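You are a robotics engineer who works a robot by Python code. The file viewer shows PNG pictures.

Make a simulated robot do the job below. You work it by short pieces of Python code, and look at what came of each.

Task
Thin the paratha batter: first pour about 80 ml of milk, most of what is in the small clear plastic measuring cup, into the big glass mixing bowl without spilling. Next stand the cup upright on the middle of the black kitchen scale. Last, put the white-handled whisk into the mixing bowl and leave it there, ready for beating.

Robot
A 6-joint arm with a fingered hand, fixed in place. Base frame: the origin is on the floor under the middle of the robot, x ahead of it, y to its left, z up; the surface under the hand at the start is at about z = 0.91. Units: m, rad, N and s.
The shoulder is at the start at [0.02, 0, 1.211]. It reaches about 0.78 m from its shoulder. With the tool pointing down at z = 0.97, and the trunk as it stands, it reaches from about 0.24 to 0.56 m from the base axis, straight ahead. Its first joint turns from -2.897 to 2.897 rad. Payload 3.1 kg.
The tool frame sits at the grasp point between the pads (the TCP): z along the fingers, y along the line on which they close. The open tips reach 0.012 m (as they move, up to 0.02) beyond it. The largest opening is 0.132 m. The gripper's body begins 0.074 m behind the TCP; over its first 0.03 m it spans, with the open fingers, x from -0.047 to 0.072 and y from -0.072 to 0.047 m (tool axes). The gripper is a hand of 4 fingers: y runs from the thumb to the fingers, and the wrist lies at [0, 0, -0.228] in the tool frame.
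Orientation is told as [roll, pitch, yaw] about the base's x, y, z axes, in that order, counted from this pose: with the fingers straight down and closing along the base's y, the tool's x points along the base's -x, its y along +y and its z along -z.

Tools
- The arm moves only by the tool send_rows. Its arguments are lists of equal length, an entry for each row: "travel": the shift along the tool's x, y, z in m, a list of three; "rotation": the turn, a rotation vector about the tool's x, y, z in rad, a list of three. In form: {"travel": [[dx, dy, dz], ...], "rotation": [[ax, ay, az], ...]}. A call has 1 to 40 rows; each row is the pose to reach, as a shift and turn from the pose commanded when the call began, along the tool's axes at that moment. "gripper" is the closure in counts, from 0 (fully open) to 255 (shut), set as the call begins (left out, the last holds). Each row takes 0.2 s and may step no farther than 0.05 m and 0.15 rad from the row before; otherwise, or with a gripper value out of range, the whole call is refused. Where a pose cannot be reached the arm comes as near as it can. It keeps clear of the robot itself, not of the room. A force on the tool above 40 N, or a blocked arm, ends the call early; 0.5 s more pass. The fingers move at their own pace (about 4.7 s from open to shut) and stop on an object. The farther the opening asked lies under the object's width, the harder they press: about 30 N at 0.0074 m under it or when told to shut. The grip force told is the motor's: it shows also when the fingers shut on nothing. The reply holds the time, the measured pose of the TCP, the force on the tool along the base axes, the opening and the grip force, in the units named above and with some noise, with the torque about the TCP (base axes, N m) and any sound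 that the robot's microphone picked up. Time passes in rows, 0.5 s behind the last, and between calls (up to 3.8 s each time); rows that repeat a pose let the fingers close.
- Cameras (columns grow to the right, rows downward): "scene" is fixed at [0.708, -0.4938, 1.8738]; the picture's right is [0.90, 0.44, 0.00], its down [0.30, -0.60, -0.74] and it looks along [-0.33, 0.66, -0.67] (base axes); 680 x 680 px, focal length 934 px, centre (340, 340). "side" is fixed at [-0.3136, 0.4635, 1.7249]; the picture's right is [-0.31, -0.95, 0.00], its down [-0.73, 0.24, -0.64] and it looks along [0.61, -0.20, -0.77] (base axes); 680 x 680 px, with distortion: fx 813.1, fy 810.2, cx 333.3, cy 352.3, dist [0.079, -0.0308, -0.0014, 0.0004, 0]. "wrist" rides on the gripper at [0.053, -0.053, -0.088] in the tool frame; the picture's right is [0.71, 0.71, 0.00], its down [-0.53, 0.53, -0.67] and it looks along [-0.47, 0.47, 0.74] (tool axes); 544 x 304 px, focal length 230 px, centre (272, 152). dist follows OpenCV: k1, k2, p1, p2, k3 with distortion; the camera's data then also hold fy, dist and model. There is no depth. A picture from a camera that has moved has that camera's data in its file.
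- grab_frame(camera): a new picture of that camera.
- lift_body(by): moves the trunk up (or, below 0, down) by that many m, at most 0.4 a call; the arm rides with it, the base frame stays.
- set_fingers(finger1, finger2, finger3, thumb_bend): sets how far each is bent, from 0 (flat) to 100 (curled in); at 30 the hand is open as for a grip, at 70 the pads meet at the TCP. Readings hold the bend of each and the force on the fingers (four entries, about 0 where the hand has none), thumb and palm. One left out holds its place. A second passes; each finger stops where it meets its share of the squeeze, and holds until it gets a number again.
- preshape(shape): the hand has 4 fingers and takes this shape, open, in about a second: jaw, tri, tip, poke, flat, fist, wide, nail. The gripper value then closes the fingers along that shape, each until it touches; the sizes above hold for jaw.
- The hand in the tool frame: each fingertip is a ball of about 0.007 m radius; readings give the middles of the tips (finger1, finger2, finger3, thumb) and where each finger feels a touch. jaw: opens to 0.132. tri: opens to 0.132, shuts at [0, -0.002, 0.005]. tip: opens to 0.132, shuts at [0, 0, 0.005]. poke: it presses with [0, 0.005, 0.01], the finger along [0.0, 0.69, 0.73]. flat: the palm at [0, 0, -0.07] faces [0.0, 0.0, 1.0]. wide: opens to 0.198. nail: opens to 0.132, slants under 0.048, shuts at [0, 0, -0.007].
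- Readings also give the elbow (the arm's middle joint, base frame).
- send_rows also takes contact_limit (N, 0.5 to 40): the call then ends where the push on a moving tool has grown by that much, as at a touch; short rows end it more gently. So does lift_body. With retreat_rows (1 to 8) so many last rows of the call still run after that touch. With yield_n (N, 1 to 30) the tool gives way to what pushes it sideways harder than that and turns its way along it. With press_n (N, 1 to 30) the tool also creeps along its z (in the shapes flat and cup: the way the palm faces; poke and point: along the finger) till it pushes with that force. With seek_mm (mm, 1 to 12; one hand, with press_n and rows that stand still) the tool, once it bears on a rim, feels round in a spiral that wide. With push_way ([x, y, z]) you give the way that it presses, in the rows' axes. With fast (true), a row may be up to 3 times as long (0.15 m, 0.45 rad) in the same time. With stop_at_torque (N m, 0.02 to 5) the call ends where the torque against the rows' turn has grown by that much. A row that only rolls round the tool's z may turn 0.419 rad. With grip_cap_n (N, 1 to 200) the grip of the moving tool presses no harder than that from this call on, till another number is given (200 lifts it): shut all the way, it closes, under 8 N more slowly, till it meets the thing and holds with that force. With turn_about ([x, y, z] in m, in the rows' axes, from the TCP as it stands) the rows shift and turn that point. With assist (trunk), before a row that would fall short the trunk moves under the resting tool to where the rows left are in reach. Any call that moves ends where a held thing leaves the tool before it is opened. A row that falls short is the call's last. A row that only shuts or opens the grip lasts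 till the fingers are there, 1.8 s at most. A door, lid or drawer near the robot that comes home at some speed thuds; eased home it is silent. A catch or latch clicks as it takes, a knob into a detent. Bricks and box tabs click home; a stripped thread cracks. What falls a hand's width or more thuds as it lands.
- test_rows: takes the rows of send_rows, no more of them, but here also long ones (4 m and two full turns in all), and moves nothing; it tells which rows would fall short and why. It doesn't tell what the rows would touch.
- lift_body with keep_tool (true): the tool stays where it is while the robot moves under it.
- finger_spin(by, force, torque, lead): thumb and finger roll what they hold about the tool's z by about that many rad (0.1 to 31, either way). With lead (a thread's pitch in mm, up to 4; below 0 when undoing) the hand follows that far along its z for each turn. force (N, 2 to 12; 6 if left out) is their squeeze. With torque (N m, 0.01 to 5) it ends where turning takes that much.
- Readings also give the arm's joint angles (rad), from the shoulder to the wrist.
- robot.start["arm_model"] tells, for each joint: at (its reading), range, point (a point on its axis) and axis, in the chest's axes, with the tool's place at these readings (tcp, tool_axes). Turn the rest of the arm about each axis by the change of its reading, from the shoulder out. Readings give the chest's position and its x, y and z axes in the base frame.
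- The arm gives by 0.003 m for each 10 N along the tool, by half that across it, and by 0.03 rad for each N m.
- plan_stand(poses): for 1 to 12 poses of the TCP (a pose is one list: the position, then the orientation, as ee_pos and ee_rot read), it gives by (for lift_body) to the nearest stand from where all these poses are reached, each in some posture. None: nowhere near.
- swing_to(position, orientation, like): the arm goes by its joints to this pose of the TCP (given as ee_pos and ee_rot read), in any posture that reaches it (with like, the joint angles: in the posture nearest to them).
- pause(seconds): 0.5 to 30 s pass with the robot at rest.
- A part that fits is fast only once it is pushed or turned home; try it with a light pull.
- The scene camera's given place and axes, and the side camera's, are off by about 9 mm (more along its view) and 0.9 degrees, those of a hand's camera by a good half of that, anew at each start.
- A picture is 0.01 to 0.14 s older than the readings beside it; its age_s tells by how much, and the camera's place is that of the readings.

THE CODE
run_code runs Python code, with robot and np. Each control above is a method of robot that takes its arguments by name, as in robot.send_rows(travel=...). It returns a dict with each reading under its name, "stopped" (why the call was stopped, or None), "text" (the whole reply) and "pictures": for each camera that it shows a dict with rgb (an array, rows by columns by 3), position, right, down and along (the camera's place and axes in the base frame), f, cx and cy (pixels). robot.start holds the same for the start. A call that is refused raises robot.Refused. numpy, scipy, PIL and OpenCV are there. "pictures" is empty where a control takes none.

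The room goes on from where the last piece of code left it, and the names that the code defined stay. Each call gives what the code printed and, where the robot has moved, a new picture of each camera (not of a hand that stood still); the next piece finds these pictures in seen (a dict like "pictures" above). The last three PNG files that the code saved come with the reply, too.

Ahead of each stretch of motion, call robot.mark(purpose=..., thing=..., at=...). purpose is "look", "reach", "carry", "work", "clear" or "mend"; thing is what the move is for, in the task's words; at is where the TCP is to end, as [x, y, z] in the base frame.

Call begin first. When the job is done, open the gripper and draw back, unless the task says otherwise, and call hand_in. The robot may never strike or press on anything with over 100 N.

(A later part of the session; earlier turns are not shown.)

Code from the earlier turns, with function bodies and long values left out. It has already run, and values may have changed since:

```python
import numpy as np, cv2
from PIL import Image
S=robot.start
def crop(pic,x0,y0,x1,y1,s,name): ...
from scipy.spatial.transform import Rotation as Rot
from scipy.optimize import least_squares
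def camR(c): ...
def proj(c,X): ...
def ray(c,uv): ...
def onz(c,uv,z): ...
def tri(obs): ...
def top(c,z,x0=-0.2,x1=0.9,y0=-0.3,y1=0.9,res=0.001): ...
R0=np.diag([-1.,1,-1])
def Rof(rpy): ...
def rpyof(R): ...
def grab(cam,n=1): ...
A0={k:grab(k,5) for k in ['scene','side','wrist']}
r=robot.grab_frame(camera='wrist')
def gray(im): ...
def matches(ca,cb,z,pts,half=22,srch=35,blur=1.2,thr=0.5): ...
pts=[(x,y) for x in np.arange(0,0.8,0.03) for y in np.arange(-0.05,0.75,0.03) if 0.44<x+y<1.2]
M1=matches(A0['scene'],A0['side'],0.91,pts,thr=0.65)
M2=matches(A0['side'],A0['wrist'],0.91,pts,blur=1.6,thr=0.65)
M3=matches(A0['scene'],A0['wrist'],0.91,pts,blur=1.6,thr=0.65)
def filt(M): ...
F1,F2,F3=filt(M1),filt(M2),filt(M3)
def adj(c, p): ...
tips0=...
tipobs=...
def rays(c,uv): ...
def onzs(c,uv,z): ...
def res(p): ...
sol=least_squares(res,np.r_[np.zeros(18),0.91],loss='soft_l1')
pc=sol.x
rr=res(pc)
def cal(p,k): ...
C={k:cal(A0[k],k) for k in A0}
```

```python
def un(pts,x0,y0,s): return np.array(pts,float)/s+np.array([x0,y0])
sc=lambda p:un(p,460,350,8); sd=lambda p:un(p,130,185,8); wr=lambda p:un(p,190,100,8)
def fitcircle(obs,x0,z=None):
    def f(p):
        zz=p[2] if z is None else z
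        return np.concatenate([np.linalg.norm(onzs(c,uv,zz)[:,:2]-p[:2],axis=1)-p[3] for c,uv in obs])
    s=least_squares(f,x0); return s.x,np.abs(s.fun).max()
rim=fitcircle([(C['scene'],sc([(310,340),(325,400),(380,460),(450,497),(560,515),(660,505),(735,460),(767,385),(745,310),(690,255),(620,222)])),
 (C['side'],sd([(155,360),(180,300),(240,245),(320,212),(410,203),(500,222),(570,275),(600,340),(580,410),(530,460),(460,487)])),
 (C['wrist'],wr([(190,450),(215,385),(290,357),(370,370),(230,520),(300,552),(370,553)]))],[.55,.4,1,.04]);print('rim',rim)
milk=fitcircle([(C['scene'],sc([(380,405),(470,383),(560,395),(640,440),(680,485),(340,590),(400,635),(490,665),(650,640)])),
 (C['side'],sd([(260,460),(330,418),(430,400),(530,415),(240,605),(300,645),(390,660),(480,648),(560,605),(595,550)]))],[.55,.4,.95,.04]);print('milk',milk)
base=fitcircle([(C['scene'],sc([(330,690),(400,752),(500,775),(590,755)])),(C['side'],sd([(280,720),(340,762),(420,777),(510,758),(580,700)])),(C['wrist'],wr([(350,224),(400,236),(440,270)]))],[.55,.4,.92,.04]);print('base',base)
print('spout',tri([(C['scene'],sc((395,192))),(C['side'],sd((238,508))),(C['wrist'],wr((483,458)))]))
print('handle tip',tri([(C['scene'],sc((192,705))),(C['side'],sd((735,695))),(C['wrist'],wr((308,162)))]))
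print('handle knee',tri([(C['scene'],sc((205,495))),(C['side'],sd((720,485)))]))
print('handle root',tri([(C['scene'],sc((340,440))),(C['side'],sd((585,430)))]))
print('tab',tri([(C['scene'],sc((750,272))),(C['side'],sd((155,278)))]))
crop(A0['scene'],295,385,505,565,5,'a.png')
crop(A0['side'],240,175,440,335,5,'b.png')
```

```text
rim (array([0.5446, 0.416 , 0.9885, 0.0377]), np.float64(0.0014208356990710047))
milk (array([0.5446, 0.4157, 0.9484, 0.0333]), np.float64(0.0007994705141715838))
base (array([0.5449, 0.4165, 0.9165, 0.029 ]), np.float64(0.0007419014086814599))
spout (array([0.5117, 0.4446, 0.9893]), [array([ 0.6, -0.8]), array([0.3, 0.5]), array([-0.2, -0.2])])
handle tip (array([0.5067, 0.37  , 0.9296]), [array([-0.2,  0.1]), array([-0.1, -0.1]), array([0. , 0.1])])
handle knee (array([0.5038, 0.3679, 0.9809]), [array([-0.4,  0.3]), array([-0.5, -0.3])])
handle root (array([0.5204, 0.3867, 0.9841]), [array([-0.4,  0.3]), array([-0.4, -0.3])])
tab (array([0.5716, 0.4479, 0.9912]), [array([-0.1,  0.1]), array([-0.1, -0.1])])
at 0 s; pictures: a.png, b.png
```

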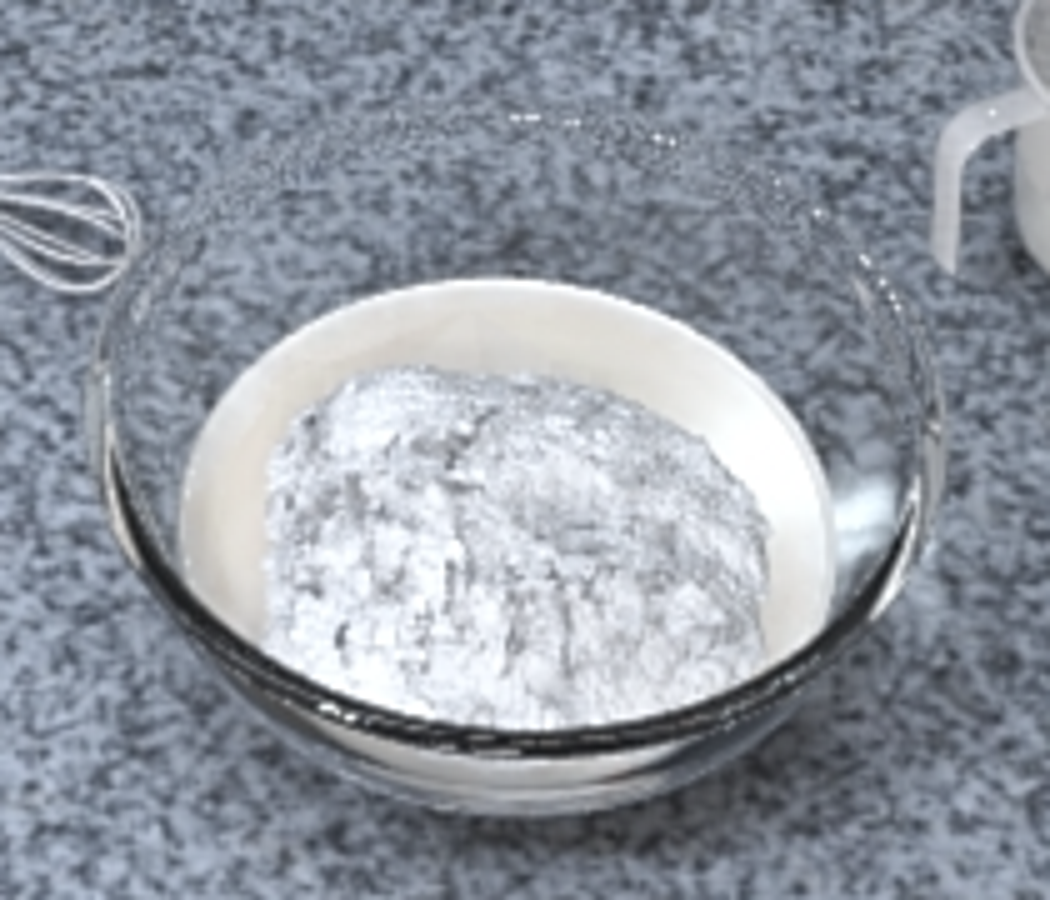

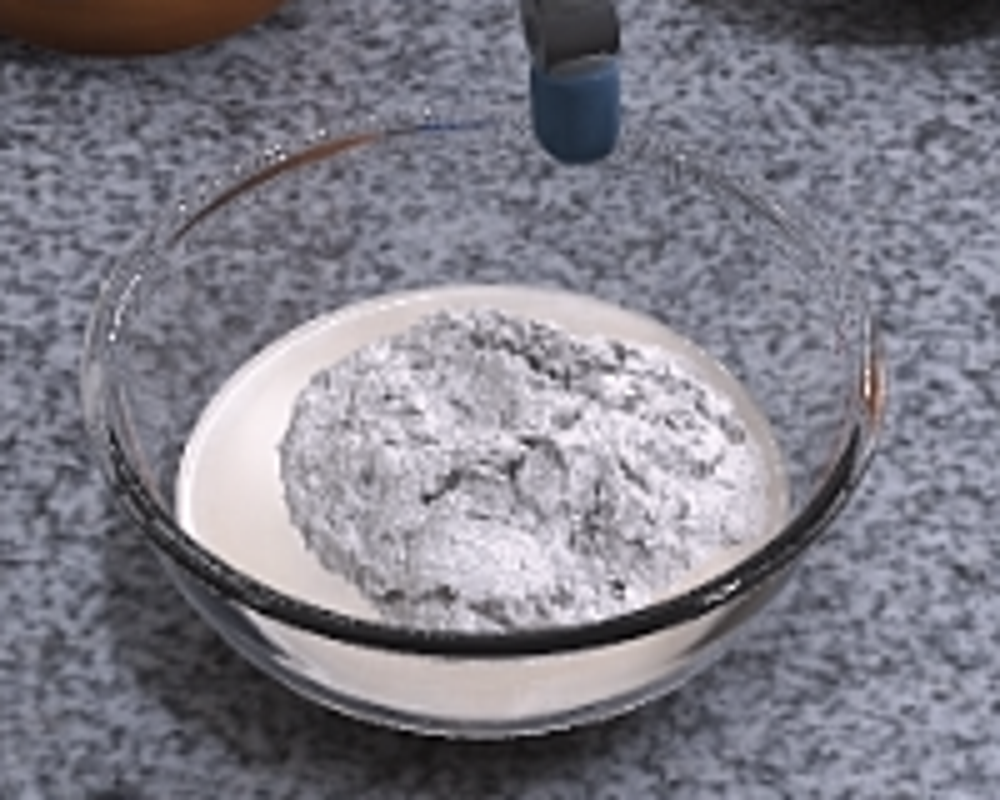

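```python
sc=lambda p:un(p,295,385,5); sd=lambda p:un(p,240,175,5)
brim=fitcircle([(C['scene'],sc([(88,420),(110,530),(180,620),(300,705),(420,748),(520,757),(640,745),(780,692),(880,618),(935,510),(945,420),(900,290),(820,205),(670,132),(525,110)])),
 (C['side'],sd([(82,380),(105,480),(170,560),(280,622),(400,652),(500,657),(620,643),(740,597),(830,525),(880,430),(885,370),(320,132),(430,110),(210,182),(120,260)]))],[.44,.2,1,.1]);print('bowl rim outer',brim)
bat=fitcircle([(C['scene'],sc([(180,530),(210,430),(290,335),(400,290),(500,278),(620,298),(740,370),(810,460),(835,560)])),
 (C['side'],sd([(177,500),(210,415),(290,335),(390,293),(480,283),(600,300),(700,355),(770,440),(790,510)]))],[.44,.2,.95,.08]);print('batter',bat)
crop(A0['scene'],185,370,335,460,7,'a.png')
crop(A0['side'],295,345,415,510,6,'b.png')
im=np.hstack([top(C['scene'],0.935,-0.06,0.3,0.3,0.66,0.0006),top(C['side'],0.935,-0.06,0.3,0.3,0.66,0.0006)]);Image.fromarray(im).save('c.png')
```

```text
bowl rim outer (array([0.4399, 0.2245, 0.9899, 0.1053]), np.float64(0.002960599565781305))
batter (array([0.4395, 0.2247, 0.9461, 0.0819]), np.float64(0.0016333076145926134))
at 0 s; pictures: a.png, b.png, c.png
```

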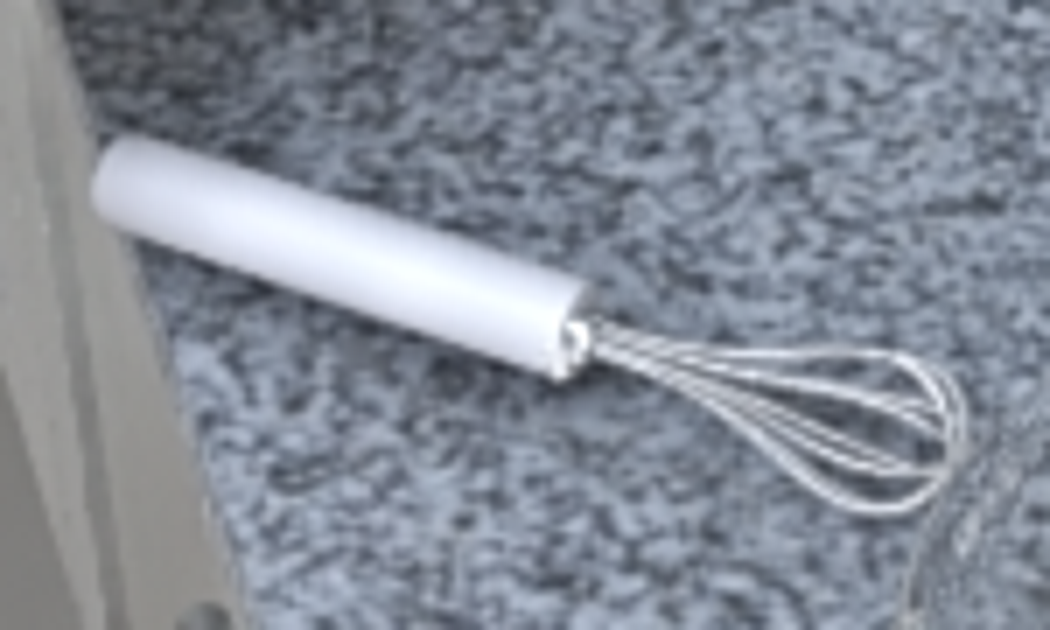

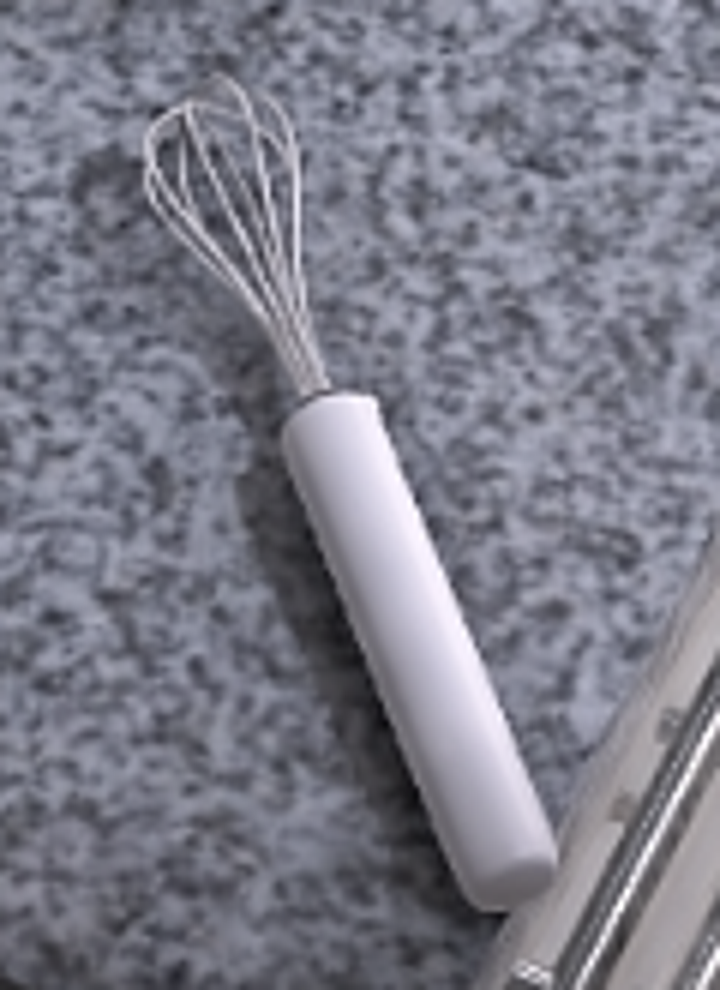

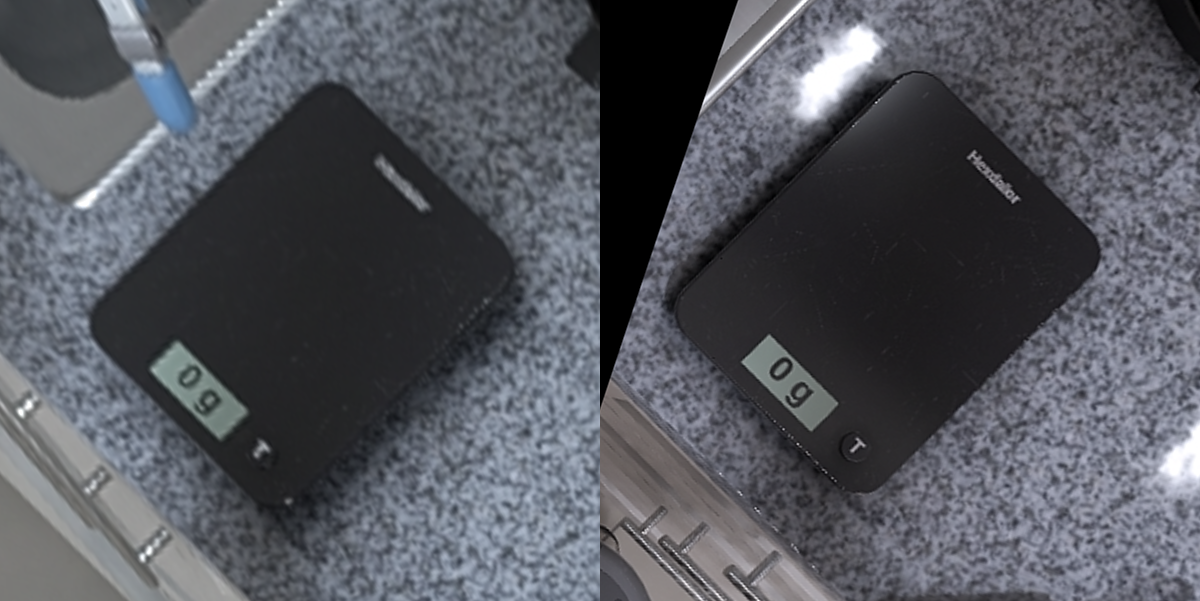

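```python
def fromtop(c,px,off=0): return proj(c,[-0.06+(px[0]-off)*0.0006,0.66-px[1]*0.0006,0.935])[0]
for a,b in [((177,341),(769,335)),((149,368),(741,362)),((220,440),(811,432)),((249,412),(838,403)),((402,183),(994,177))]:
    print(tri([(C['scene'],fromtop(C['scene'],a)),(C['side'],fromtop(C['side'],b,600))]))
zs=0.928
cs=[onz(C['side'],fromtop(C['side'],b,600),zs) for b in [(916,71),(1100,252),(860,492),(676,312)]];print(np.array(cs),np.mean(cs,0))
cs=[onz(C['scene'],fromtop(C['scene'],b),zs) for b in [(329,82),(514,263),(274,503),(90,321)]];print(np.array(cs),np.mean(cs,0))
sc=lambda p:un(p,185,370,7); sd=lambda p:un(p,295,345,6)
print('whisk butt',tri([(C['scene'],sc((108,180))),(C['side'],sd((513,882)))]))
print('whisk neck',tri([(C['scene'],sc((572,335))),(C['side'],sd((330,420)))]))
print('whisk tip',tri([(C['scene'],sc((955,445))),(C['side'],sd((205,98)))]))
print('sugar knob',tri([(C['scene'],(598,353)),(C['side'],(86,207))]))
print('red lid',tri([(C['scene'],(660,432)),(C['side'],(139,168))]))
print('crock knob',tri([(C['scene'],(678,472)),(C['side'],(256,41))]))
print('kettle knob',tri([(C['scene'],(486,159)),(C['wrist'],(385,238))]))
def fitaxis(): pass
Image.fromarray(top(C['side'],0.912)).save('a.png')
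Image.fromarray(top(C['scene'],0.912)).save('b.png')
```

```text
(array([0.0433, 0.4591, 0.9311]), [array([-0.2,  0.1]), array([-0.2, -0.1])])
(array([0.0264, 0.4428, 0.9311]), [array([-0.2,  0.1]), array([-0.2, -0.1])])
(array([0.0688, 0.4004, 0.9304]), [array([-0., -0.]), array([0., 0.])])
(array([0.0857, 0.4179, 0.9295]), [array([-0.1,  0. ]), array([-0.1, -0.1])])
(array([0.1789, 0.5543, 0.9311]), [array([-0.1,  0. ]), array([-0.1, -0.1])])
[[ 0.1336  0.6187  0.928 ]
 [ 0.2449  0.5091  0.928 ]
 [ 0.0996  0.3639  0.928 ]
 [-0.0117  0.4728  0.928 ]] [0.1166 0.4911 0.928 ]
[[ 0.1331  0.619   0.928 ]
 [ 0.2449  0.5096  0.928 ]
 [ 0.0998  0.3645  0.928 ]
 [-0.0114  0.4745  0.928 ]] [0.1166 0.4919 0.928 ]
whisk butt (array([0.1132, 0.2792, 0.9219]), [array([ 0.8, -0.3]), array([1. , 0.5])])
whisk neck (array([0.2218, 0.2787, 0.926 ]), [array([ 0.4, -0.2]), array([0.5, 0.3])])
whisk tip (array([0.3055, 0.2792, 0.9321]), [array([-0.4,  0.2]), array([-0.5, -0.3])])
sugar knob (array([0.6109, 0.5242, 1.001 ]), [array([ 0.1, -0.1]), array([0.1, 0.1])])
red lid (array([0.7178, 0.4419, 0.9702]), [array([-0.7,  0.7]), array([-0.7, -0.6])])
crock knob (array([0.7454, 0.2422, 1.1185]), [array([ 0.7, -0.6]), array([0.5, 0.4])])
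kettle knob (array([0.3734, 0.6925, 1.1452]), [array([-0.4,  5.8]), array([3., 4.])])
at 0 s; pictures: a.png, b.png
```

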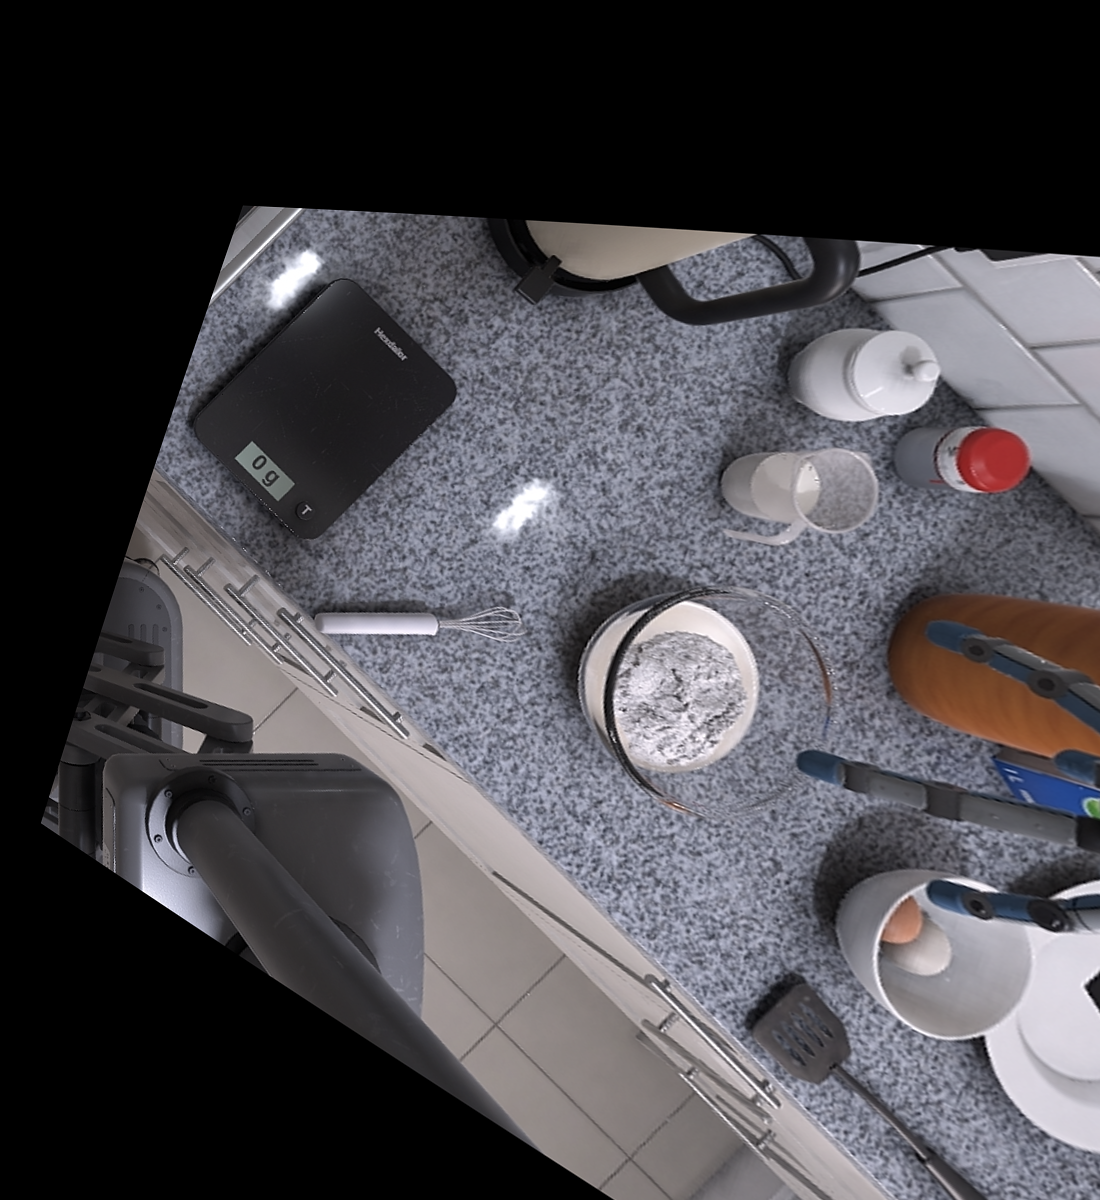

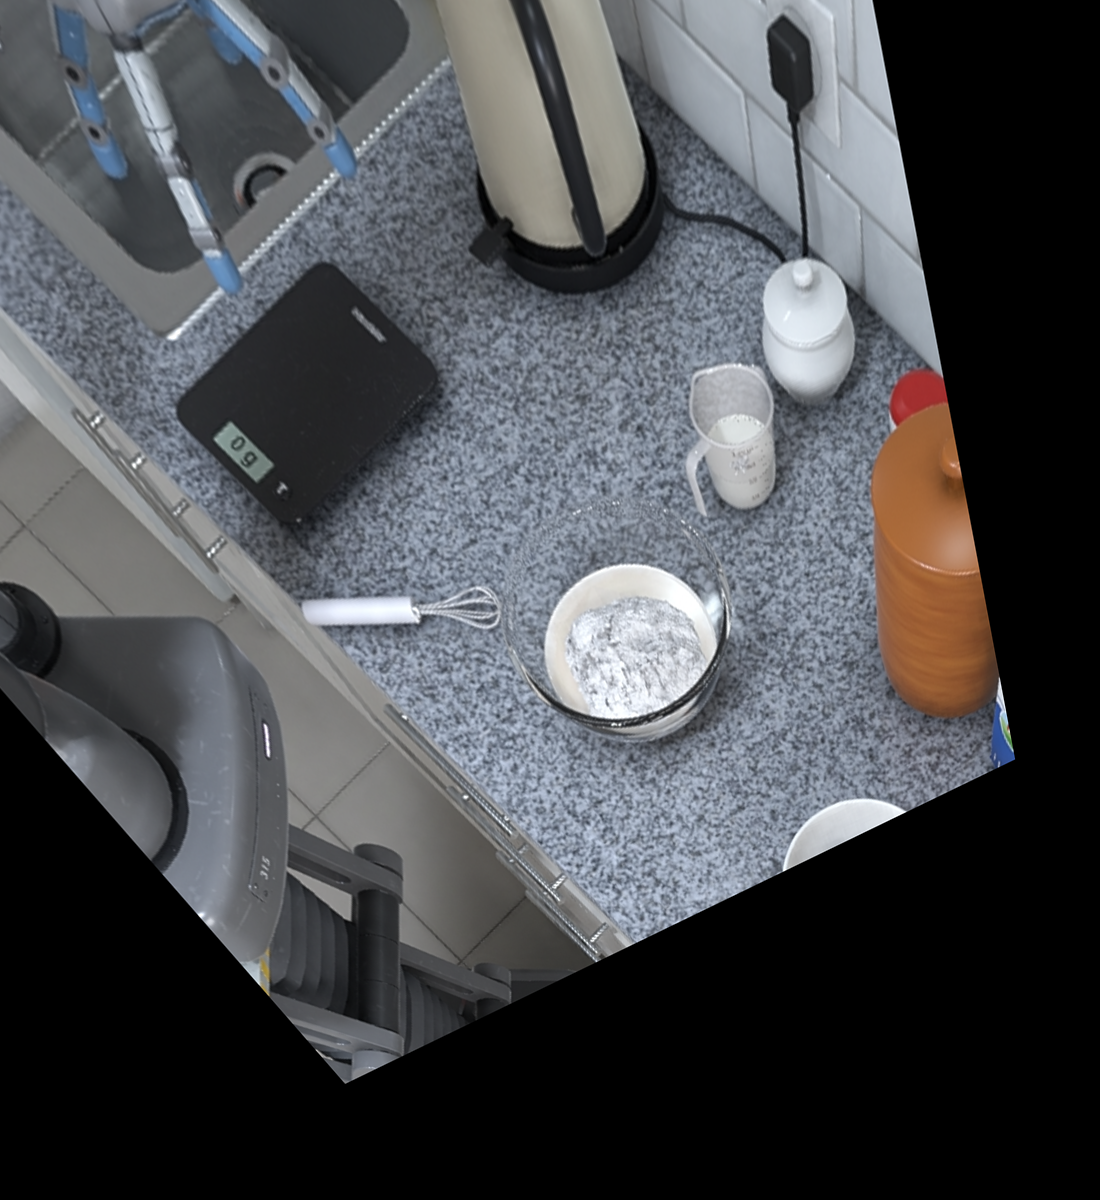

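```python
p0=np.array(S['ee_pos']);Rs=Rof(S['ee_rot'])
sc=lambda p:un(p,220,140,6); sd=lambda p:un(p,230,80,5)
for name,o in {'mid':[(164,228),(733,381),(181,223),(902,189)],'dist':[(130,338),(784,516),(136,364),(868,56)]}.items():
    def f(p):
        r,z,w=p
        X=p0+np.array([[r,-w,z],[-r,-w,z],[w,r,z]])@Rs.T
        return np.r_[(proj(C['scene'],X[:2])-sc(o[:2])).ravel(),(proj(C['side'],X[2])-sd(o[2])).ravel(),0.3*(proj(C['wrist'],X[0])-np.array(o[3])/2).ravel()]
    s=least_squares(f,[.06,-.03,.01]);print(name,s.x,s.fun)
AM=S['arm_model']; q0=np.array(AM['at']); PT=np.array(AM['point']); AX=np.array(AM['axis']); RG=np.array(AM['range'])
chest0=np.array(S['chest position']); CA=np.array(S['chest axes']).T
def fk(q,dz=0,full=False):
    R=np.eye(3);t=np.zeros(3);pts=[]
    for i in range(7):
        pts.append(R@PT[i]+t)
        if i==2: continue
        Ri=Rot.from_rotvec(AX[i]/np.linalg.norm(AX[i])*(q[i]-q0[i])).as_matrix()
        t=t+R@(PT[i]-Ri@PT[i]);R=R@Ri
    o=chest0+[0,0,dz]
    p=CA@(R@np.array(AM['tcp'])+t)+o; Rt=CA@R@np.array(AM['tool_axes']).T
    return (p,Rt,np.array(pts)@CA.T+o) if full else (p,Rt)
idx=[0,1,3,4,5,6]
def ik(p,R,qi=None,dz=0):
    qi=q0.copy() if qi is None else np.array(qi)
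    def f(x):
        q=np.zeros(7);q[idx]=x;pp,RR=fk(q,dz)
        return np.r_[pp-p,0.2*Rot.from_matrix(RR@R.T).as_rotvec()]
    s=least_squares(f,np.clip(qi[idx],RG[idx,0]+1e-3,RG[idx,1]-1e-3),bounds=(RG[idx,0],RG[idx,1]))
    q=np.zeros(7);q[idx]=s.x;return q,np.linalg.norm(s.fun)
print(fk(q0,full=True))
print(np.linalg.norm(PT[3]-PT[1]),np.linalg.norm(PT[5]-PT[3]))
def Rtool(az,t,roll):
    # az: heading of the lean, t: lean from straight down, roll: 0 = camera on the near side
    az,t,roll=np.radians([az,t,roll])
    return Rot.from_euler('z',az).as_matrix()@Rot.from_euler('y',-t).as_matrix()@Rot.from_euler('z',roll-np.pi/4).as_matrix()@R0
cup=np.array([0.5446,0.416,0.912])
for t in (30,33,35,38,40,45):
  for az in (40,49.5):
    q,e=ik(cup+[0,0,0.055],Rtool(az,t,90));print(t,az,q,round(e,4))
print(Rtool(49.5,38,90)@np.array([.053,-.053,-.088]))
```

```text
mid [ 0.0586 -0.0396  0.0077] [-0.1491  0.1506 -0.2358  0.001  -0.0048  0.3457  0.2451  0.3787]
dist [ 0.0684 -0.0126  0.0068] [-0.0352 -0.1124 -0.292   0.1728  0.0745  0.216   0.3434  0.2348]
(array([0.2792, 0.2819, 1.2754]), array([[-1.    ,  0.0008,  0.0004],
       [ 0.0008,  1.    ,  0.0004],
       [-0.0004,  0.0004, -1.    ]]), array([[ 0.0203, -0.0003,  1.0602],
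       [ 0.0203, -0.0003,  1.2113],
       [ 0.0369,  0.0176,  1.2901],
       [ 0.097 ,  0.0833,  1.4637],
       [ 0.1549,  0.1464,  1.4993],
       [ 0.2791,  0.2818,  1.5033],
       [ 0.2792,  0.2818,  1.4333]]))
0.2767331747369658 0.2723282210862473
30 40 [-0.6657  1.5382  0.      0.2458  0.022   0.8133 -2.3991] 0.0062
30 49.5 [-0.6329  1.5391  0.      0.2458  0.1538  0.8234 -2.6592] 0.008
33 40 [-0.665   1.484   0.      0.3709  0.0277  0.7112 -2.4051] 0.0
33 49.5 [-0.6279  1.5466  0.      0.2458  0.1797  0.79   -2.682 ] 0.0012
35 40 [-0.6646  1.3949  0.      0.5696  0.0359  0.5669 -2.414 ] 0.0
35 49.5 [-0.6249  1.4314  0.      0.4946  0.2323  0.6311 -2.7421] 0.0
38 40 [-0.664   1.3314  0.      0.7282  0.0517  0.4196 -2.4304] 0.0
38 49.5 [-0.6206  1.3561  0.      0.6767  0.3259  0.4819 -2.8404] 0.0
40 40 [-0.6636  1.3037  0.      0.8059  0.0677  0.3349 -2.4467] 0.0
40 49.5 [-0.6177  1.3257  0.      0.7601 -2.7308 -0.4033  0.2141] 0.0
45 40 [-0.6576  1.2578  0.      0.9623 -2.8623 -0.1378  0.4801] 0.0021
45 49.5 [-0.6108  1.2798  0.      0.9117 -2.3563 -0.2533 -0.1647] 0.0
[ 0.0218 -0.0899  0.0693]
at 0 s; pictures: none, as the robot has not moved
```

```python
from scipy.spatial.transform import Slerp
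from scipy.interpolate import CubicSpline
ZT=0.912
def finger_pts(b):
    # rough finger model, b = 0 open .. 1 shut
    a=np.radians(np.array([27,20,13.7])*(1-b)+np.array([-5,-26,-42])*b)
    L=[0.05,0.0287,0.018];P=[np.array([0.036,-0.0841])]
    for l,t in zip(L,a): P.append(P[-1]+l*np.array([np.sin(t),np.cos(t)]))
    P=np.array(P);out=[];rad=[]
    for i,r in enumerate([0.009,0.008,0.007]):
        for u in np.linspace(0,1,15): out.append(P[i]*(1-u)+P[i+1]*u);rad.append(r)
    return np.array(out),np.array(rad)
print(finger_pts(0)[0][-1],finger_pts(.5)[0][-1],finger_pts(1)[0][-1])
FD=np.array([[1,0],[0,1],[-1,0],[0,-1]])
def fing3(i,b,p,R):
    P,r=finger_pts(b);return p+np.c_[P[:,:1]*FD[i],P[:,1]]@R.T,r
def cupd(X):
    rr=np.linalg.norm(X[:,:2]-cup[:2],axis=1);A=np.array([0.031,ZT]);B=np.array([0.0385,0.989])
    Q=np.c_[rr,X[:,2]];u=np.clip((Q-A)@(B-A)/((B-A)@(B-A)),0,1);N=Q-(A+u[:,None]*(B-A));return np.linalg.norm(N,axis=1),N
for t in (35,37):
 for zc in (0.966,0.970):
  for f0 in (-0.006,-0.002,0.002):
    R=Rtool(40,t,90);p=np.r_[cup[:2]+f0*np.array([np.cos(np.radians(40)),np.sin(np.radians(40))]),zc];o=[]
    for i in range(4):
        for b in np.linspace(0,1,201):
            X,r=fing3(i,b,p,R);d,N=cupd(X);k=(d-r).argmin()
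            if (d-r)[k]<0:break
        o.append(f"f{i} b{b:.2f} az{np.degrees(np.arctan2(*(X[k,:2]-cup[:2])[::-1])):.0f} z{X[k,2]:.3f} tipz{X[-1,2]:.3f} n{np.degrees(np.arctan2(N[k,1],N[k,0])):.0f}")
    print(t,zc,f0,' | '.join(o))
# marks
sc=lambda p:un(p,460,350,8)
for uv in [(590,728),(605,693),(600,660),(620,628),(615,600),(628,571),(600,548)]:
    zz=np.linspace(0.912,0.99,781);X=np.array([onz(C['scene'],sc(uv),z) for z in zz]);e=np.linalg.norm(X[:,:2]-cup[:2],axis=1)-(0.031+(zz-ZT)*0.095)
    k=np.where((e[:-1]<0)&(e[1:]>=0))[0];print(uv,zz[k])
```

```text
[0.0728 0.0049] [0.0396 0.0111] [0.007  0.0049]
35 0.966 -0.006 f0 b0.43 az-89 z0.939 tipz0.939 n-6 | f1 b0.43 az169 z0.939 tipz0.939 n-6 | f2 b0.29 az99 z0.991 tipz0.980 n21 | f3 b0.29 az-19 z0.991 tipz0.980 n21
35 0.966 -0.002 f0 b0.39 az-85 z0.938 tipz0.938 n-6 | f1 b0.39 az165 z0.938 tipz0.938 n-6 | f2 b0.32 az97 z0.994 tipz0.979 n38 | f3 b0.32 az-17 z0.994 tipz0.979 n38
35 0.966 0.002 f0 b0.36 az-80 z0.937 tipz0.937 n-6 | f1 b0.36 az160 z0.937 tipz0.937 n-6 | f2 b0.36 az93 z0.993 tipz0.977 n28 | f3 b0.36 az-13 z0.993 tipz0.977 n28
35 0.97 -0.006 f0 b0.42 az-89 z0.943 tipz0.943 n-6 | f1 b0.42 az169 z0.943 tipz0.943 n-6 | f2 b0.31 az97 z0.992 tipz0.983 n22 | f3 b0.31 az-17 z0.992 tipz0.983 n22
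35 0.97 -0.002 f0 b0.39 az-85 z0.942 tipz0.942 n-6 | f1 b0.39 az165 z0.942 tipz0.942 n-6 | f2 b0.35 az93 z0.991 tipz0.982 n21 | f3 b0.35 az-13 z0.991 tipz0.982 n21
35 0.97 0.002 f0 b0.35 az-81 z0.941 tipz0.941 n-6 | f1 b0.35 az161 z0.941 tipz0.941 n-6 | f2 b0.40 az90 z0.991 tipz0.980 n19 | f3 b0.40 az-10 z0.991 tipz0.980 n19
37 0.966 -0.006 f0 b0.42 az-88 z0.938 tipz0.938 n-6 | f1 b0.42 az168 z0.938 tipz0.938 n-6 | f2 b0.29 az99 z0.992 tipz0.981 n21 | f3 b0.29 az-19 z0.992 tipz0.981 n21
37 0.966 -0.002 f0 b0.39 az-84 z0.937 tipz0.937 n-6 | f1 b0.39 az164 z0.937 tipz0.937 n-6 | f2 b0.33 az98 z0.995 tipz0.980 n45 | f3 b0.33 az-18 z0.995 tipz0.980 n45
37 0.966 0.002 f0 b0.35 az-79 z0.936 tipz0.936 n-6 | f1 b0.35 az159 z0.936 tipz0.936 n-6 | f2 b0.35 az94 z0.994 tipz0.979 n36 | f3 b0.35 az-14 z0.994 tipz0.979 n36
37 0.97 -0.006 f0 b0.42 az-88 z0.942 tipz0.942 n-6 | f1 b0.42 az168 z0.942 tipz0.942 n-6 | f2 b0.31 az97 z0.992 tipz0.984 n22 | f3 b0.31 az-17 z0.992 tipz0.984 n22
37 0.97 -0.002 f0 b0.38 az-84 z0.941 tipz0.941 n-6 | f1 b0.38 az164 z0.941 tipz0.941 n-6 | f2 b0.35 az93 z0.991 tipz0.983 n20 | f3 b0.35 az-13 z0.991 tipz0.983 n20
37 0.97 0.002 f0 b0.35 az-79 z0.940 tipz0.940 n-6 | f1 b0.35 az159 z0.940 tipz0.940 n-6 | f2 b0.39 az90 z0.991 tipz0.981 n19 | f3 b0.39 az-10 z0.991 tipz0.981 n19
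(590, 728) [0.93]
(605, 693) [0.9391]
(600, 660) [0.9495]
(620, 628) [0.9572]
(615, 600) [0.9658]
(628, 571) [0.9732]
(600, 548) [0.9811]
at 0 s; pictures: none, as the robot has not moved
```

```python
def retained(th,r0=0.0295,r1=0.0368,H=0.0745,rl=None):
    rl=r1 if rl is None else rl
    z=(np.arange(400)+.5)/400*H;r=r0+(r1-r0)*z/H
    x=np.clip((rl-(H-z)/np.tan(np.radians(th)))/r,-1,1)
    return (r*r*(np.arccos(x)-x*np.sqrt(1-x*x))).sum()*H/400*1e6
for th in range(40,80,3): print(th,round(retained(th),1),round(retained(th,rl=0.0428),1))
AZ=40;TG=35
Rg=Rtool(AZ,TG,90); pg=np.r_[cup[:2]+0.001*np.array([np.cos(np.radians(AZ)),np.sin(np.radians(AZ))]),0.968]
u=lambda a:np.array([np.cos(np.radians(a)),np.sin(np.radians(a)),0])
lip0=np.r_[cup[:2],0.989]+0.043*u(139.3)
lipT=Rg.T@(lip0-pg)
bowl=np.array([0.4397,0.2246,0.99])
def pourpose(th,lip,yaw=0):
    R=Rot.from_euler('z',np.radians(yaw)).as_matrix()@Rot.from_rotvec(np.radians(th)*np.cross([0,0,1],u(139.3))).as_matrix()@Rg
    return lip-R@lipT,R
q,e=ik(pg,Rg);qg=q;print('grasp',q,e)
for yaw in (0,-15,15):
  q=qg
  for th in (0,15,30,45,60,70,80):
    lip=bowl-0.02*u(139.3+yaw);lip[2]=np.interp(th,[0,45,75],[1.10,1.05,1.025])
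    p,R=pourpose(th,lip,yaw);q,e=ik(p,R,q);print(yaw,th,p,q,round(e,4),fk(q,full=True)[2][5])
print(ik(np.array([0.1165,0.4905,0.987]),Rg,[-1.3,0.7,0,1.6,-1,0.4,-1]))
```

```text
40 141.6 123.6
43 130.2 110.7
46 118.1 96.8
49 104.9 82.4
52 91.3 68.8
55 78.3 56.1
58 66.0 44.6
61 54.6 34.3
64 44.1 25.2
67 34.5 17.3
70 25.9 10.6
73 18.2 5.4
76 11.5 1.7
79 5.9 0.1
grasp [-0.6647  1.4031  0.      0.5488  0.0351  0.5794 -2.4131] 4.644477734992361e-09
0 0 [0.4882 0.1842 1.079 ] [-0.3331  0.5212  0.      1.7844  0.3748  0.3202 -3.002 ] 0.0214 [0.3879 0.1269 1.2765]
0 15 [0.4912 0.1816 1.0742] [-0.3677  0.499   0.      1.9542 -0.2694 -0.0081 -2.499 ] 0.0 [0.355  0.1286 1.2491]
0 30 [0.4918 0.1811 1.0701] [-0.3703  0.5176  0.      2.0845  0.1104 -0.3137 -3.002 ] 0.0282 [0.3306 0.1201 1.2188]
0 45 [0.4899 0.1827 1.0657] [-0.353   0.567   0.      2.1739  0.0242 -0.5934 -3.002 ] 0.0638 [0.3134 0.1076 1.1892]
0 60 [0.4857 0.1864 1.0644] [-0.5316  0.8065  0.      2.2846  0.3693 -1.254  -3.002 ] 0.1022 [0.252  0.136  1.1089]
0 70 [0.4817 0.1898 1.0625] [-0.6765  0.9908  0.      2.2611  0.6253 -1.5718 -3.002 ] 0.1179 [0.2167 0.1574 1.0614]
0 80 [0.4769 0.1939 1.0639] [-0.7499  1.1066  0.      2.2308  0.7701 -1.7571 -3.002 ] 0.1316 [0.1967 0.164  1.0326]
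-15 0 [0.4761 0.173  1.079 ] [-0.3366  0.4549  0.      1.95    0.4208  0.1402 -2.8552] 0.0 [0.3576 0.1177 1.2657]
-15 15 [0.4783 0.1697 1.0742] [-0.3793  0.4619  0.      2.0857  0.4563 -0.1657 -3.002 ] 0.0249 [0.3284 0.1225 1.2371]
-15 30 [0.4788 0.1691 1.0701] [-0.4219  0.5142  0.      2.201   0.3998 -0.4979 -3.002 ] 0.0524 [0.3002 0.1253 1.2018]
-15 45 [0.4774 0.1712 1.0657] [-0.5316  0.6637  0.      2.2881  0.5143 -0.9492 -3.002 ] 0.0819 [0.2614 0.1415 1.1479]
-15 60 [0.4742 0.1758 1.0644] [-0.6868  0.8763  0.      2.2828  0.7433 -1.3603 -3.002 ] 0.1075 [0.2225 0.1655 1.0904]
-15 70 [0.4712 0.1801 1.0625] [-0.7562  1.0011  0.      2.2522  0.8603 -1.5504 -3.002 ] 0.1225 [0.2042 0.1731 1.0588]
-15 80 [0.4677 0.1854 1.0639] [-0.8055  1.1032  0.      2.2236  0.9573 -1.7076 -3.002 ] 0.138 [0.1891 0.1755 1.0333]
15 0 [0.497  0.1981 1.079 ] [-0.3727  0.59    0.      1.6256  0.2338  0.4649 -3.002 ] 0.0496 [0.4087 0.1515 1.2853]
15 15 [0.5006 0.1964 1.0742] [-0.4008  0.5401  0.      1.8582  0.0635  0.0718 -3.002 ] 0.0297 [0.3681 0.1471 1.2534]
15 30 [0.5013 0.1961 1.0701] [-0.3763  0.5486  0.      2.009  -0.0987 -0.2627 -3.002 ] 0.0003 [0.3449 0.1279 1.2212]
15 45 [0.499  0.1971 1.0657] [-0.3262  0.5831  0.      2.0821 -0.2388 -0.5066 -3.002 ] 0.0382 [0.3359 0.1064 1.1974]
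15 60 [0.494  0.1996 1.0644] [-0.2768  0.6057  0.      2.1055 -0.3592 -0.6547 -3.002 ] 0.0806 [0.3352 0.0891 1.1864]
15 70 [0.4892 0.2019 1.0625] [-0.2465  0.6169  0.      2.1033 -0.4393 -0.7169 -3.002 ] 0.1106 [0.338  0.0796 1.1831]
15 80 [0.4835 0.2046 1.0639] [-0.2176  0.6073  0.      2.0922 -0.5364 -0.7395 -3.002 ] 0.1406 [0.3429 0.071  1.1878]
(array([-1.5806,  0.8165,  0.    ,  1.7096, -1.1934,  0.4966, -0.4257]), np.float64(8.926440584321942e-10))
at 0 s; pictures: none, as the robot has not moved
```

```python
def mj(s): s=np.clip(s,0,1); return s**3*(10-15*s+6*s*s)
def ss(s): s=np.clip(s,0,1); return s*s*(3-2*s)
def bez(P,s):
    P=[np.array(x,float) for x in P]
    while len(P)>1: P=[a*(1-s)+b*s for a,b in zip(P[:-1],P[1:])]
    return P[0]
def slerp(Ra,Rb,s): return Rot.from_rotvec(s*Rot.from_matrix(Rb@Ra.T).as_rotvec()).as_matrix()@Ra
def chk(poses,q,step=3):
    prev=np.array(q);mx=0
    for i,(p,R) in enumerate(poses):
        q,e=ik(p,R,q);d=np.abs(q-prev).max();mx=max(mx,d);prev=q
        if i%step==0 or i==len(poses)-1 or e>1e-3: print(i,p,np.round(q[idx],2),round(e,4),round(d,2))
    print('max step',mx);return q
YAW=-20
def lipat(th):
    lip=bowl-0.02*u(139.3+YAW);lip[2]=np.interp(th,[0,30,45,70],[1.10,1.07,1.05,1.025]);return lip
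def carry1(n=26,th1=30):
    pe,Re=pourpose(th1,lipat(th1),YAW);out=[]
    for i in range(1,n+1):
        s=ss(i/n)
        p=bez([pg+[0,0,.03],pg+[-0.005,-0.005,0.15],[0.53,0.37,1.10],pe+[0.01,0.06,0.02],pe],s)
        R=pourpose(th1*ss((s-0.35)/0.65),lipat(0),YAW*ss(s/0.8))[1];out.append((p,R))
    return out
q=chk(carry1(),qg,2)
q=chk([pourpose(t,lipat(t),YAW) for t in np.arange(30,76,3)],q)
print(fk(q,full=True)[2])
```

```text
0 [0.5453 0.4166 1.0001] [-0.66  1.32  0.6   0.03  0.61 -2.41] 0.0 0.09
2 [0.5446 0.4156 1.0146] [-0.66  1.27  0.64  0.03  0.62 -2.41] 0.0 0.03
4 [0.543  0.4124 1.0372] [-0.66  1.2   0.69  0.02  0.64 -2.39] 0.0 0.04
6 [0.5402 0.4048 1.0605] [-0.66  1.12  0.78 -0.01  0.63 -2.34] 0.0 0.05
8 [0.5354 0.3902 1.079 ] [-0.66  1.01  0.91 -0.06  0.61 -2.26] 0.0 0.07
10 [0.5281 0.3667 1.0904] [-0.65  0.9   1.09 -0.14  0.55 -2.14] 0.0 0.09
12 [0.5185 0.3345 1.0948] [-0.66  0.79  1.29 -0.37  0.49 -1.9 ] 0.0 0.14
14 [0.5072 0.2962 1.0941] [-0.67  0.7   1.48 -0.73  0.48 -1.57] 0.0 0.19
16 [0.496  0.2565 1.0904] [-0.68  0.64  1.65 -1.07  0.51 -1.27] 0.0 0.16
18 [0.4863 0.2208 1.0855] [-0.67  0.59  1.8  -1.33  0.55 -1.05] 0.0 0.12
20 [0.4794 0.1932 1.0805] [-0.65  0.56  1.91 -1.51  0.57 -0.91] 0.0 0.08
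22 [0.4755 0.1754 1.0762] [-0.63  0.55  1.97 -1.62  0.58 -0.82] 0.0 0.05
24 [0.474  0.1669 1.0737] [-0.61  0.54  2.   -1.67  0.58 -0.78] 0.0 0.02
25 [0.4738 0.1659 1.0734] [-0.61  0.54  2.01 -1.67  0.58 -0.77] 0.0 0.01
max step 0.18689431744563112
0 [0.4738 0.1659 1.0734] [-0.61  0.54  2.01 -1.67  0.58 -0.77] 0.0 0.0
3 [0.4732 0.1669 1.0688] [-0.68  0.62  1.99 -1.72  0.75 -0.74] 0.0 0.06
6 [0.4721 0.1688 1.065 ] [-0.74  0.7   1.96 -1.75  0.91 -0.74] 0.0 0.05
9 [0.4705 0.1718 1.0628] [-0.79  0.8   1.92 -1.76  1.07 -0.76] 0.0 0.05
12 [0.4683 0.1756 1.0599] [-0.83  0.9   1.87 -1.77  1.23 -0.79] 0.0 0.05
15 [0.4657 0.1802 1.0613] [-0.86  0.99  1.81 -1.78  1.37 -0.84] 0.0 0.05
max step 0.057162838930226
[[ 0.0203 -0.0003  1.0602]
 [ 0.0203 -0.0003  1.2113]
 [ 0.0656  0.0519  1.2563]
 [ 0.183   0.1875  1.3331]
 [ 0.2225  0.2332  1.2626]
 [ 0.2623  0.2791  1.0892]
 [ 0.3248  0.2487  1.0806]]
at 0 s; pictures: none, as the robot has not moved
```

```python
cmd=[np.array(S['ee_pos']),Rof([0,0,0])]
def rows(poses):
    p,R=cmd
    return dict(travel=[(R.T@(a-p)).tolist() for a,b in poses],rotation=[Rot.from_matrix(R.T@b).as_rotvec().tolist() for a,b in poses])
def go(poses,**kw):
    global last
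    r=robot.send_rows(**rows(poses),**kw);last=r
    if r['stopped']: cmd[0]=np.array(r['ee_pos']);cmd[1]=Rof(r['ee_rot'])
    else: cmd[0]=np.array(poses[-1][0]);cmd[1]=poses[-1][1]
    print(r['text']);print('stopped',r['stopped'],'err',np.array(r['ee_pos'])-poses[-1][0],Rot.from_matrix(Rof(r['ee_rot'])@poses[-1][1].T).as_rotvec())
    return r
ppre=pg-0.055*Rg[:,2]
n=18
poses=[(bez([cmd[0],cmd[0]+[0.07,0.03,-0.05],ppre-0.08*Rg[:,2],ppre],ss(i/n)),slerp(cmd[1],Rg,ss(i/n))) for i in range(1,n+1)]
chk(poses,q0)
t=robot.test_rows(**rows(poses+[(pg-0.02*Rg[:,2],Rg),(pg,Rg)]));print(t['text'])
```

```text
0 [0.2815 0.2845 1.2724] [-0.83  0.31  1.25 -0.    1.58 -0.75] 0.0 0.01
3 [0.3089 0.2961 1.2507] [-0.83  0.36  1.26 -0.06  1.47 -0.92] 0.0 0.07
6 [0.3663 0.32   1.1978] [-0.81  0.48  1.28 -0.14  1.2  -1.21] 0.0 0.11
9 [0.4365 0.3505 1.1239] [-0.76  0.69  1.25 -0.18  0.86 -1.56] 0.0 0.12
12 [0.4916 0.3775 1.0575] [-0.7   0.92  1.14 -0.13  0.59 -1.96] 0.0 0.14
15 [0.5172 0.3932 1.0201] [-0.67  1.06  1.04  0.    0.45 -2.33] 0.0 0.11
17 [0.5212 0.3964 1.0131] [-0.66  1.09  1.02  0.05  0.42 -2.43] 0.0 0.03
max step 0.13727443237549375
every row is in reach
fingertips at the last pose, as now bent (base frame): [[0.548, 0.351, 0.936], [0.482, 0.43, 0.936], [0.546, 0.483, 0.994], [0.613, 0.405, 0.995]]
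at 0 s; pictures: scene, wrist, side
```

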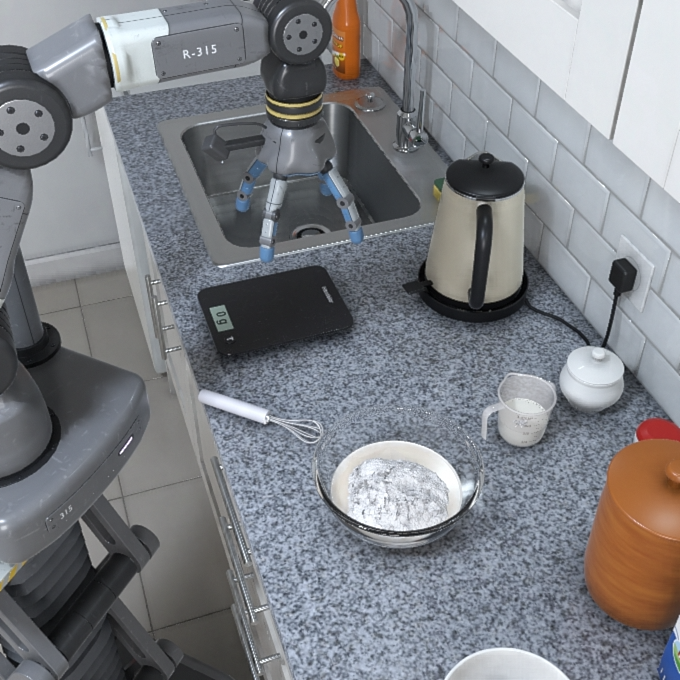

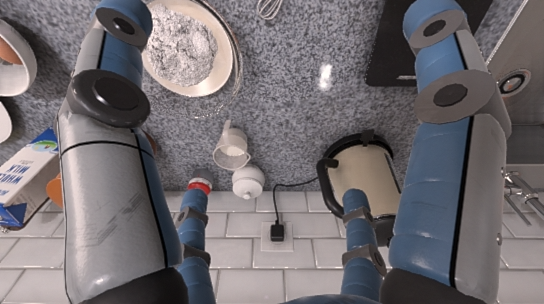

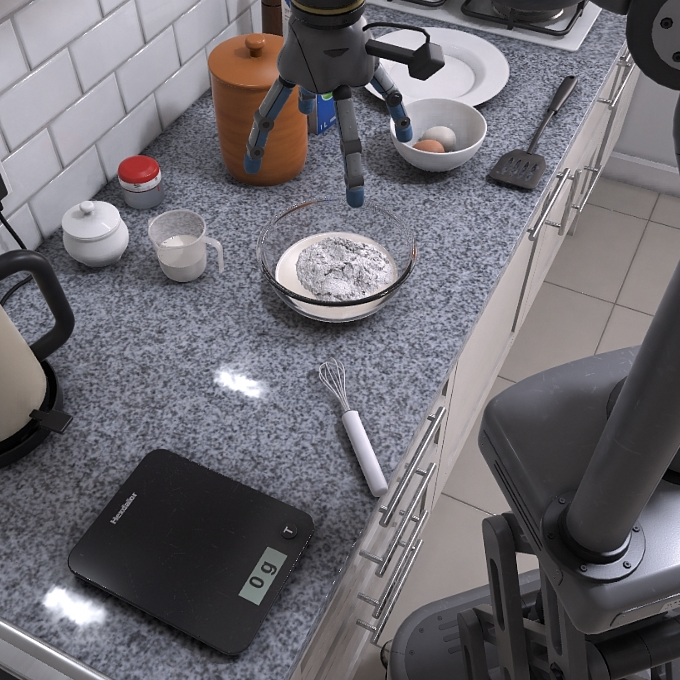

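```python
def rimclear(p,R,b):
    m=1
    for i in range(4):
        X,r=fing3(i,b,p,R);d=np.hypot(np.linalg.norm(X[:,:2]-bowl[:2],axis=1)-0.103,X[:,2]-0.99)-r-0.003;m=min(m,d.min())
    return m
ppre=pg-0.03*Rg[:,2]+[0,0,0.03]
poses=[(bez([cmd[0],cmd[0]+[0.09,0.05,-0.05],ppre+[-0.02,-0.017,0.09],ppre],ss(i/n)),slerp(cmd[1],Rg,ss(i/n))) for i in range(1,n+1)]
cl=[rimclear(p,R,0.08) for p,R in poses];print(np.round(cl,3))
assert min(cl)>0.02
robot.mark(purpose='reach',thing='small clear plastic measuring cup',at=pg.tolist())
r=go(poses,gripper=20)
```

```text
[0.266 0.263 0.257 0.246 0.235 0.214 0.188 0.162 0.137 0.112 0.087 0.064 0.046 0.036 0.035 0.036 0.036 0.036]
time: 4.0
ee_pos: [0.5331, 0.4062, 1.0223]
ee_rot: [-0.458, -0.419, 1.576]
force: [-1.2, -0.8, 0.3]
ft_torque: [0.01, 0.01, 0.01]
opening: 0.1223
gripper_force: 0.1
shape: jaw
bend: [33.0, 33.0, 33.0, 33.0]
finger forces: [0.1, 0.0, 0.0, 0.1, 0.0, 0.1]
fingertips: [[0.067, 0.0001, 0.005], [0.0001, 0.0674, 0.0057], [-0.067, 0.0002, 0.0062], [0.0002, -0.0678, 0.0052]]
joint angles: [-0.661, 1.131, 0.0, 0.888, 0.037, 0.511, -2.412]
elbow: [0.2279, 0.1637, 1.298]
joints allow a turn about the tool's z of: [5.411, -0.524]
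trunk travel left (down, up): [-0.335, 0.05]
chest position: [0.0009, 0.0031, 1.21]
chest axes: [[1.0, 0.0, -0.0013], [0.0, 1.0, -0.0017], [0.0013, 0.0017, 1.0]]
stopped None err [ 0.0009  0.0006 -0.0003] [ 0.0014  0.0016 -0.0059]
at 4 s; pictures: scene, wrist, side
```

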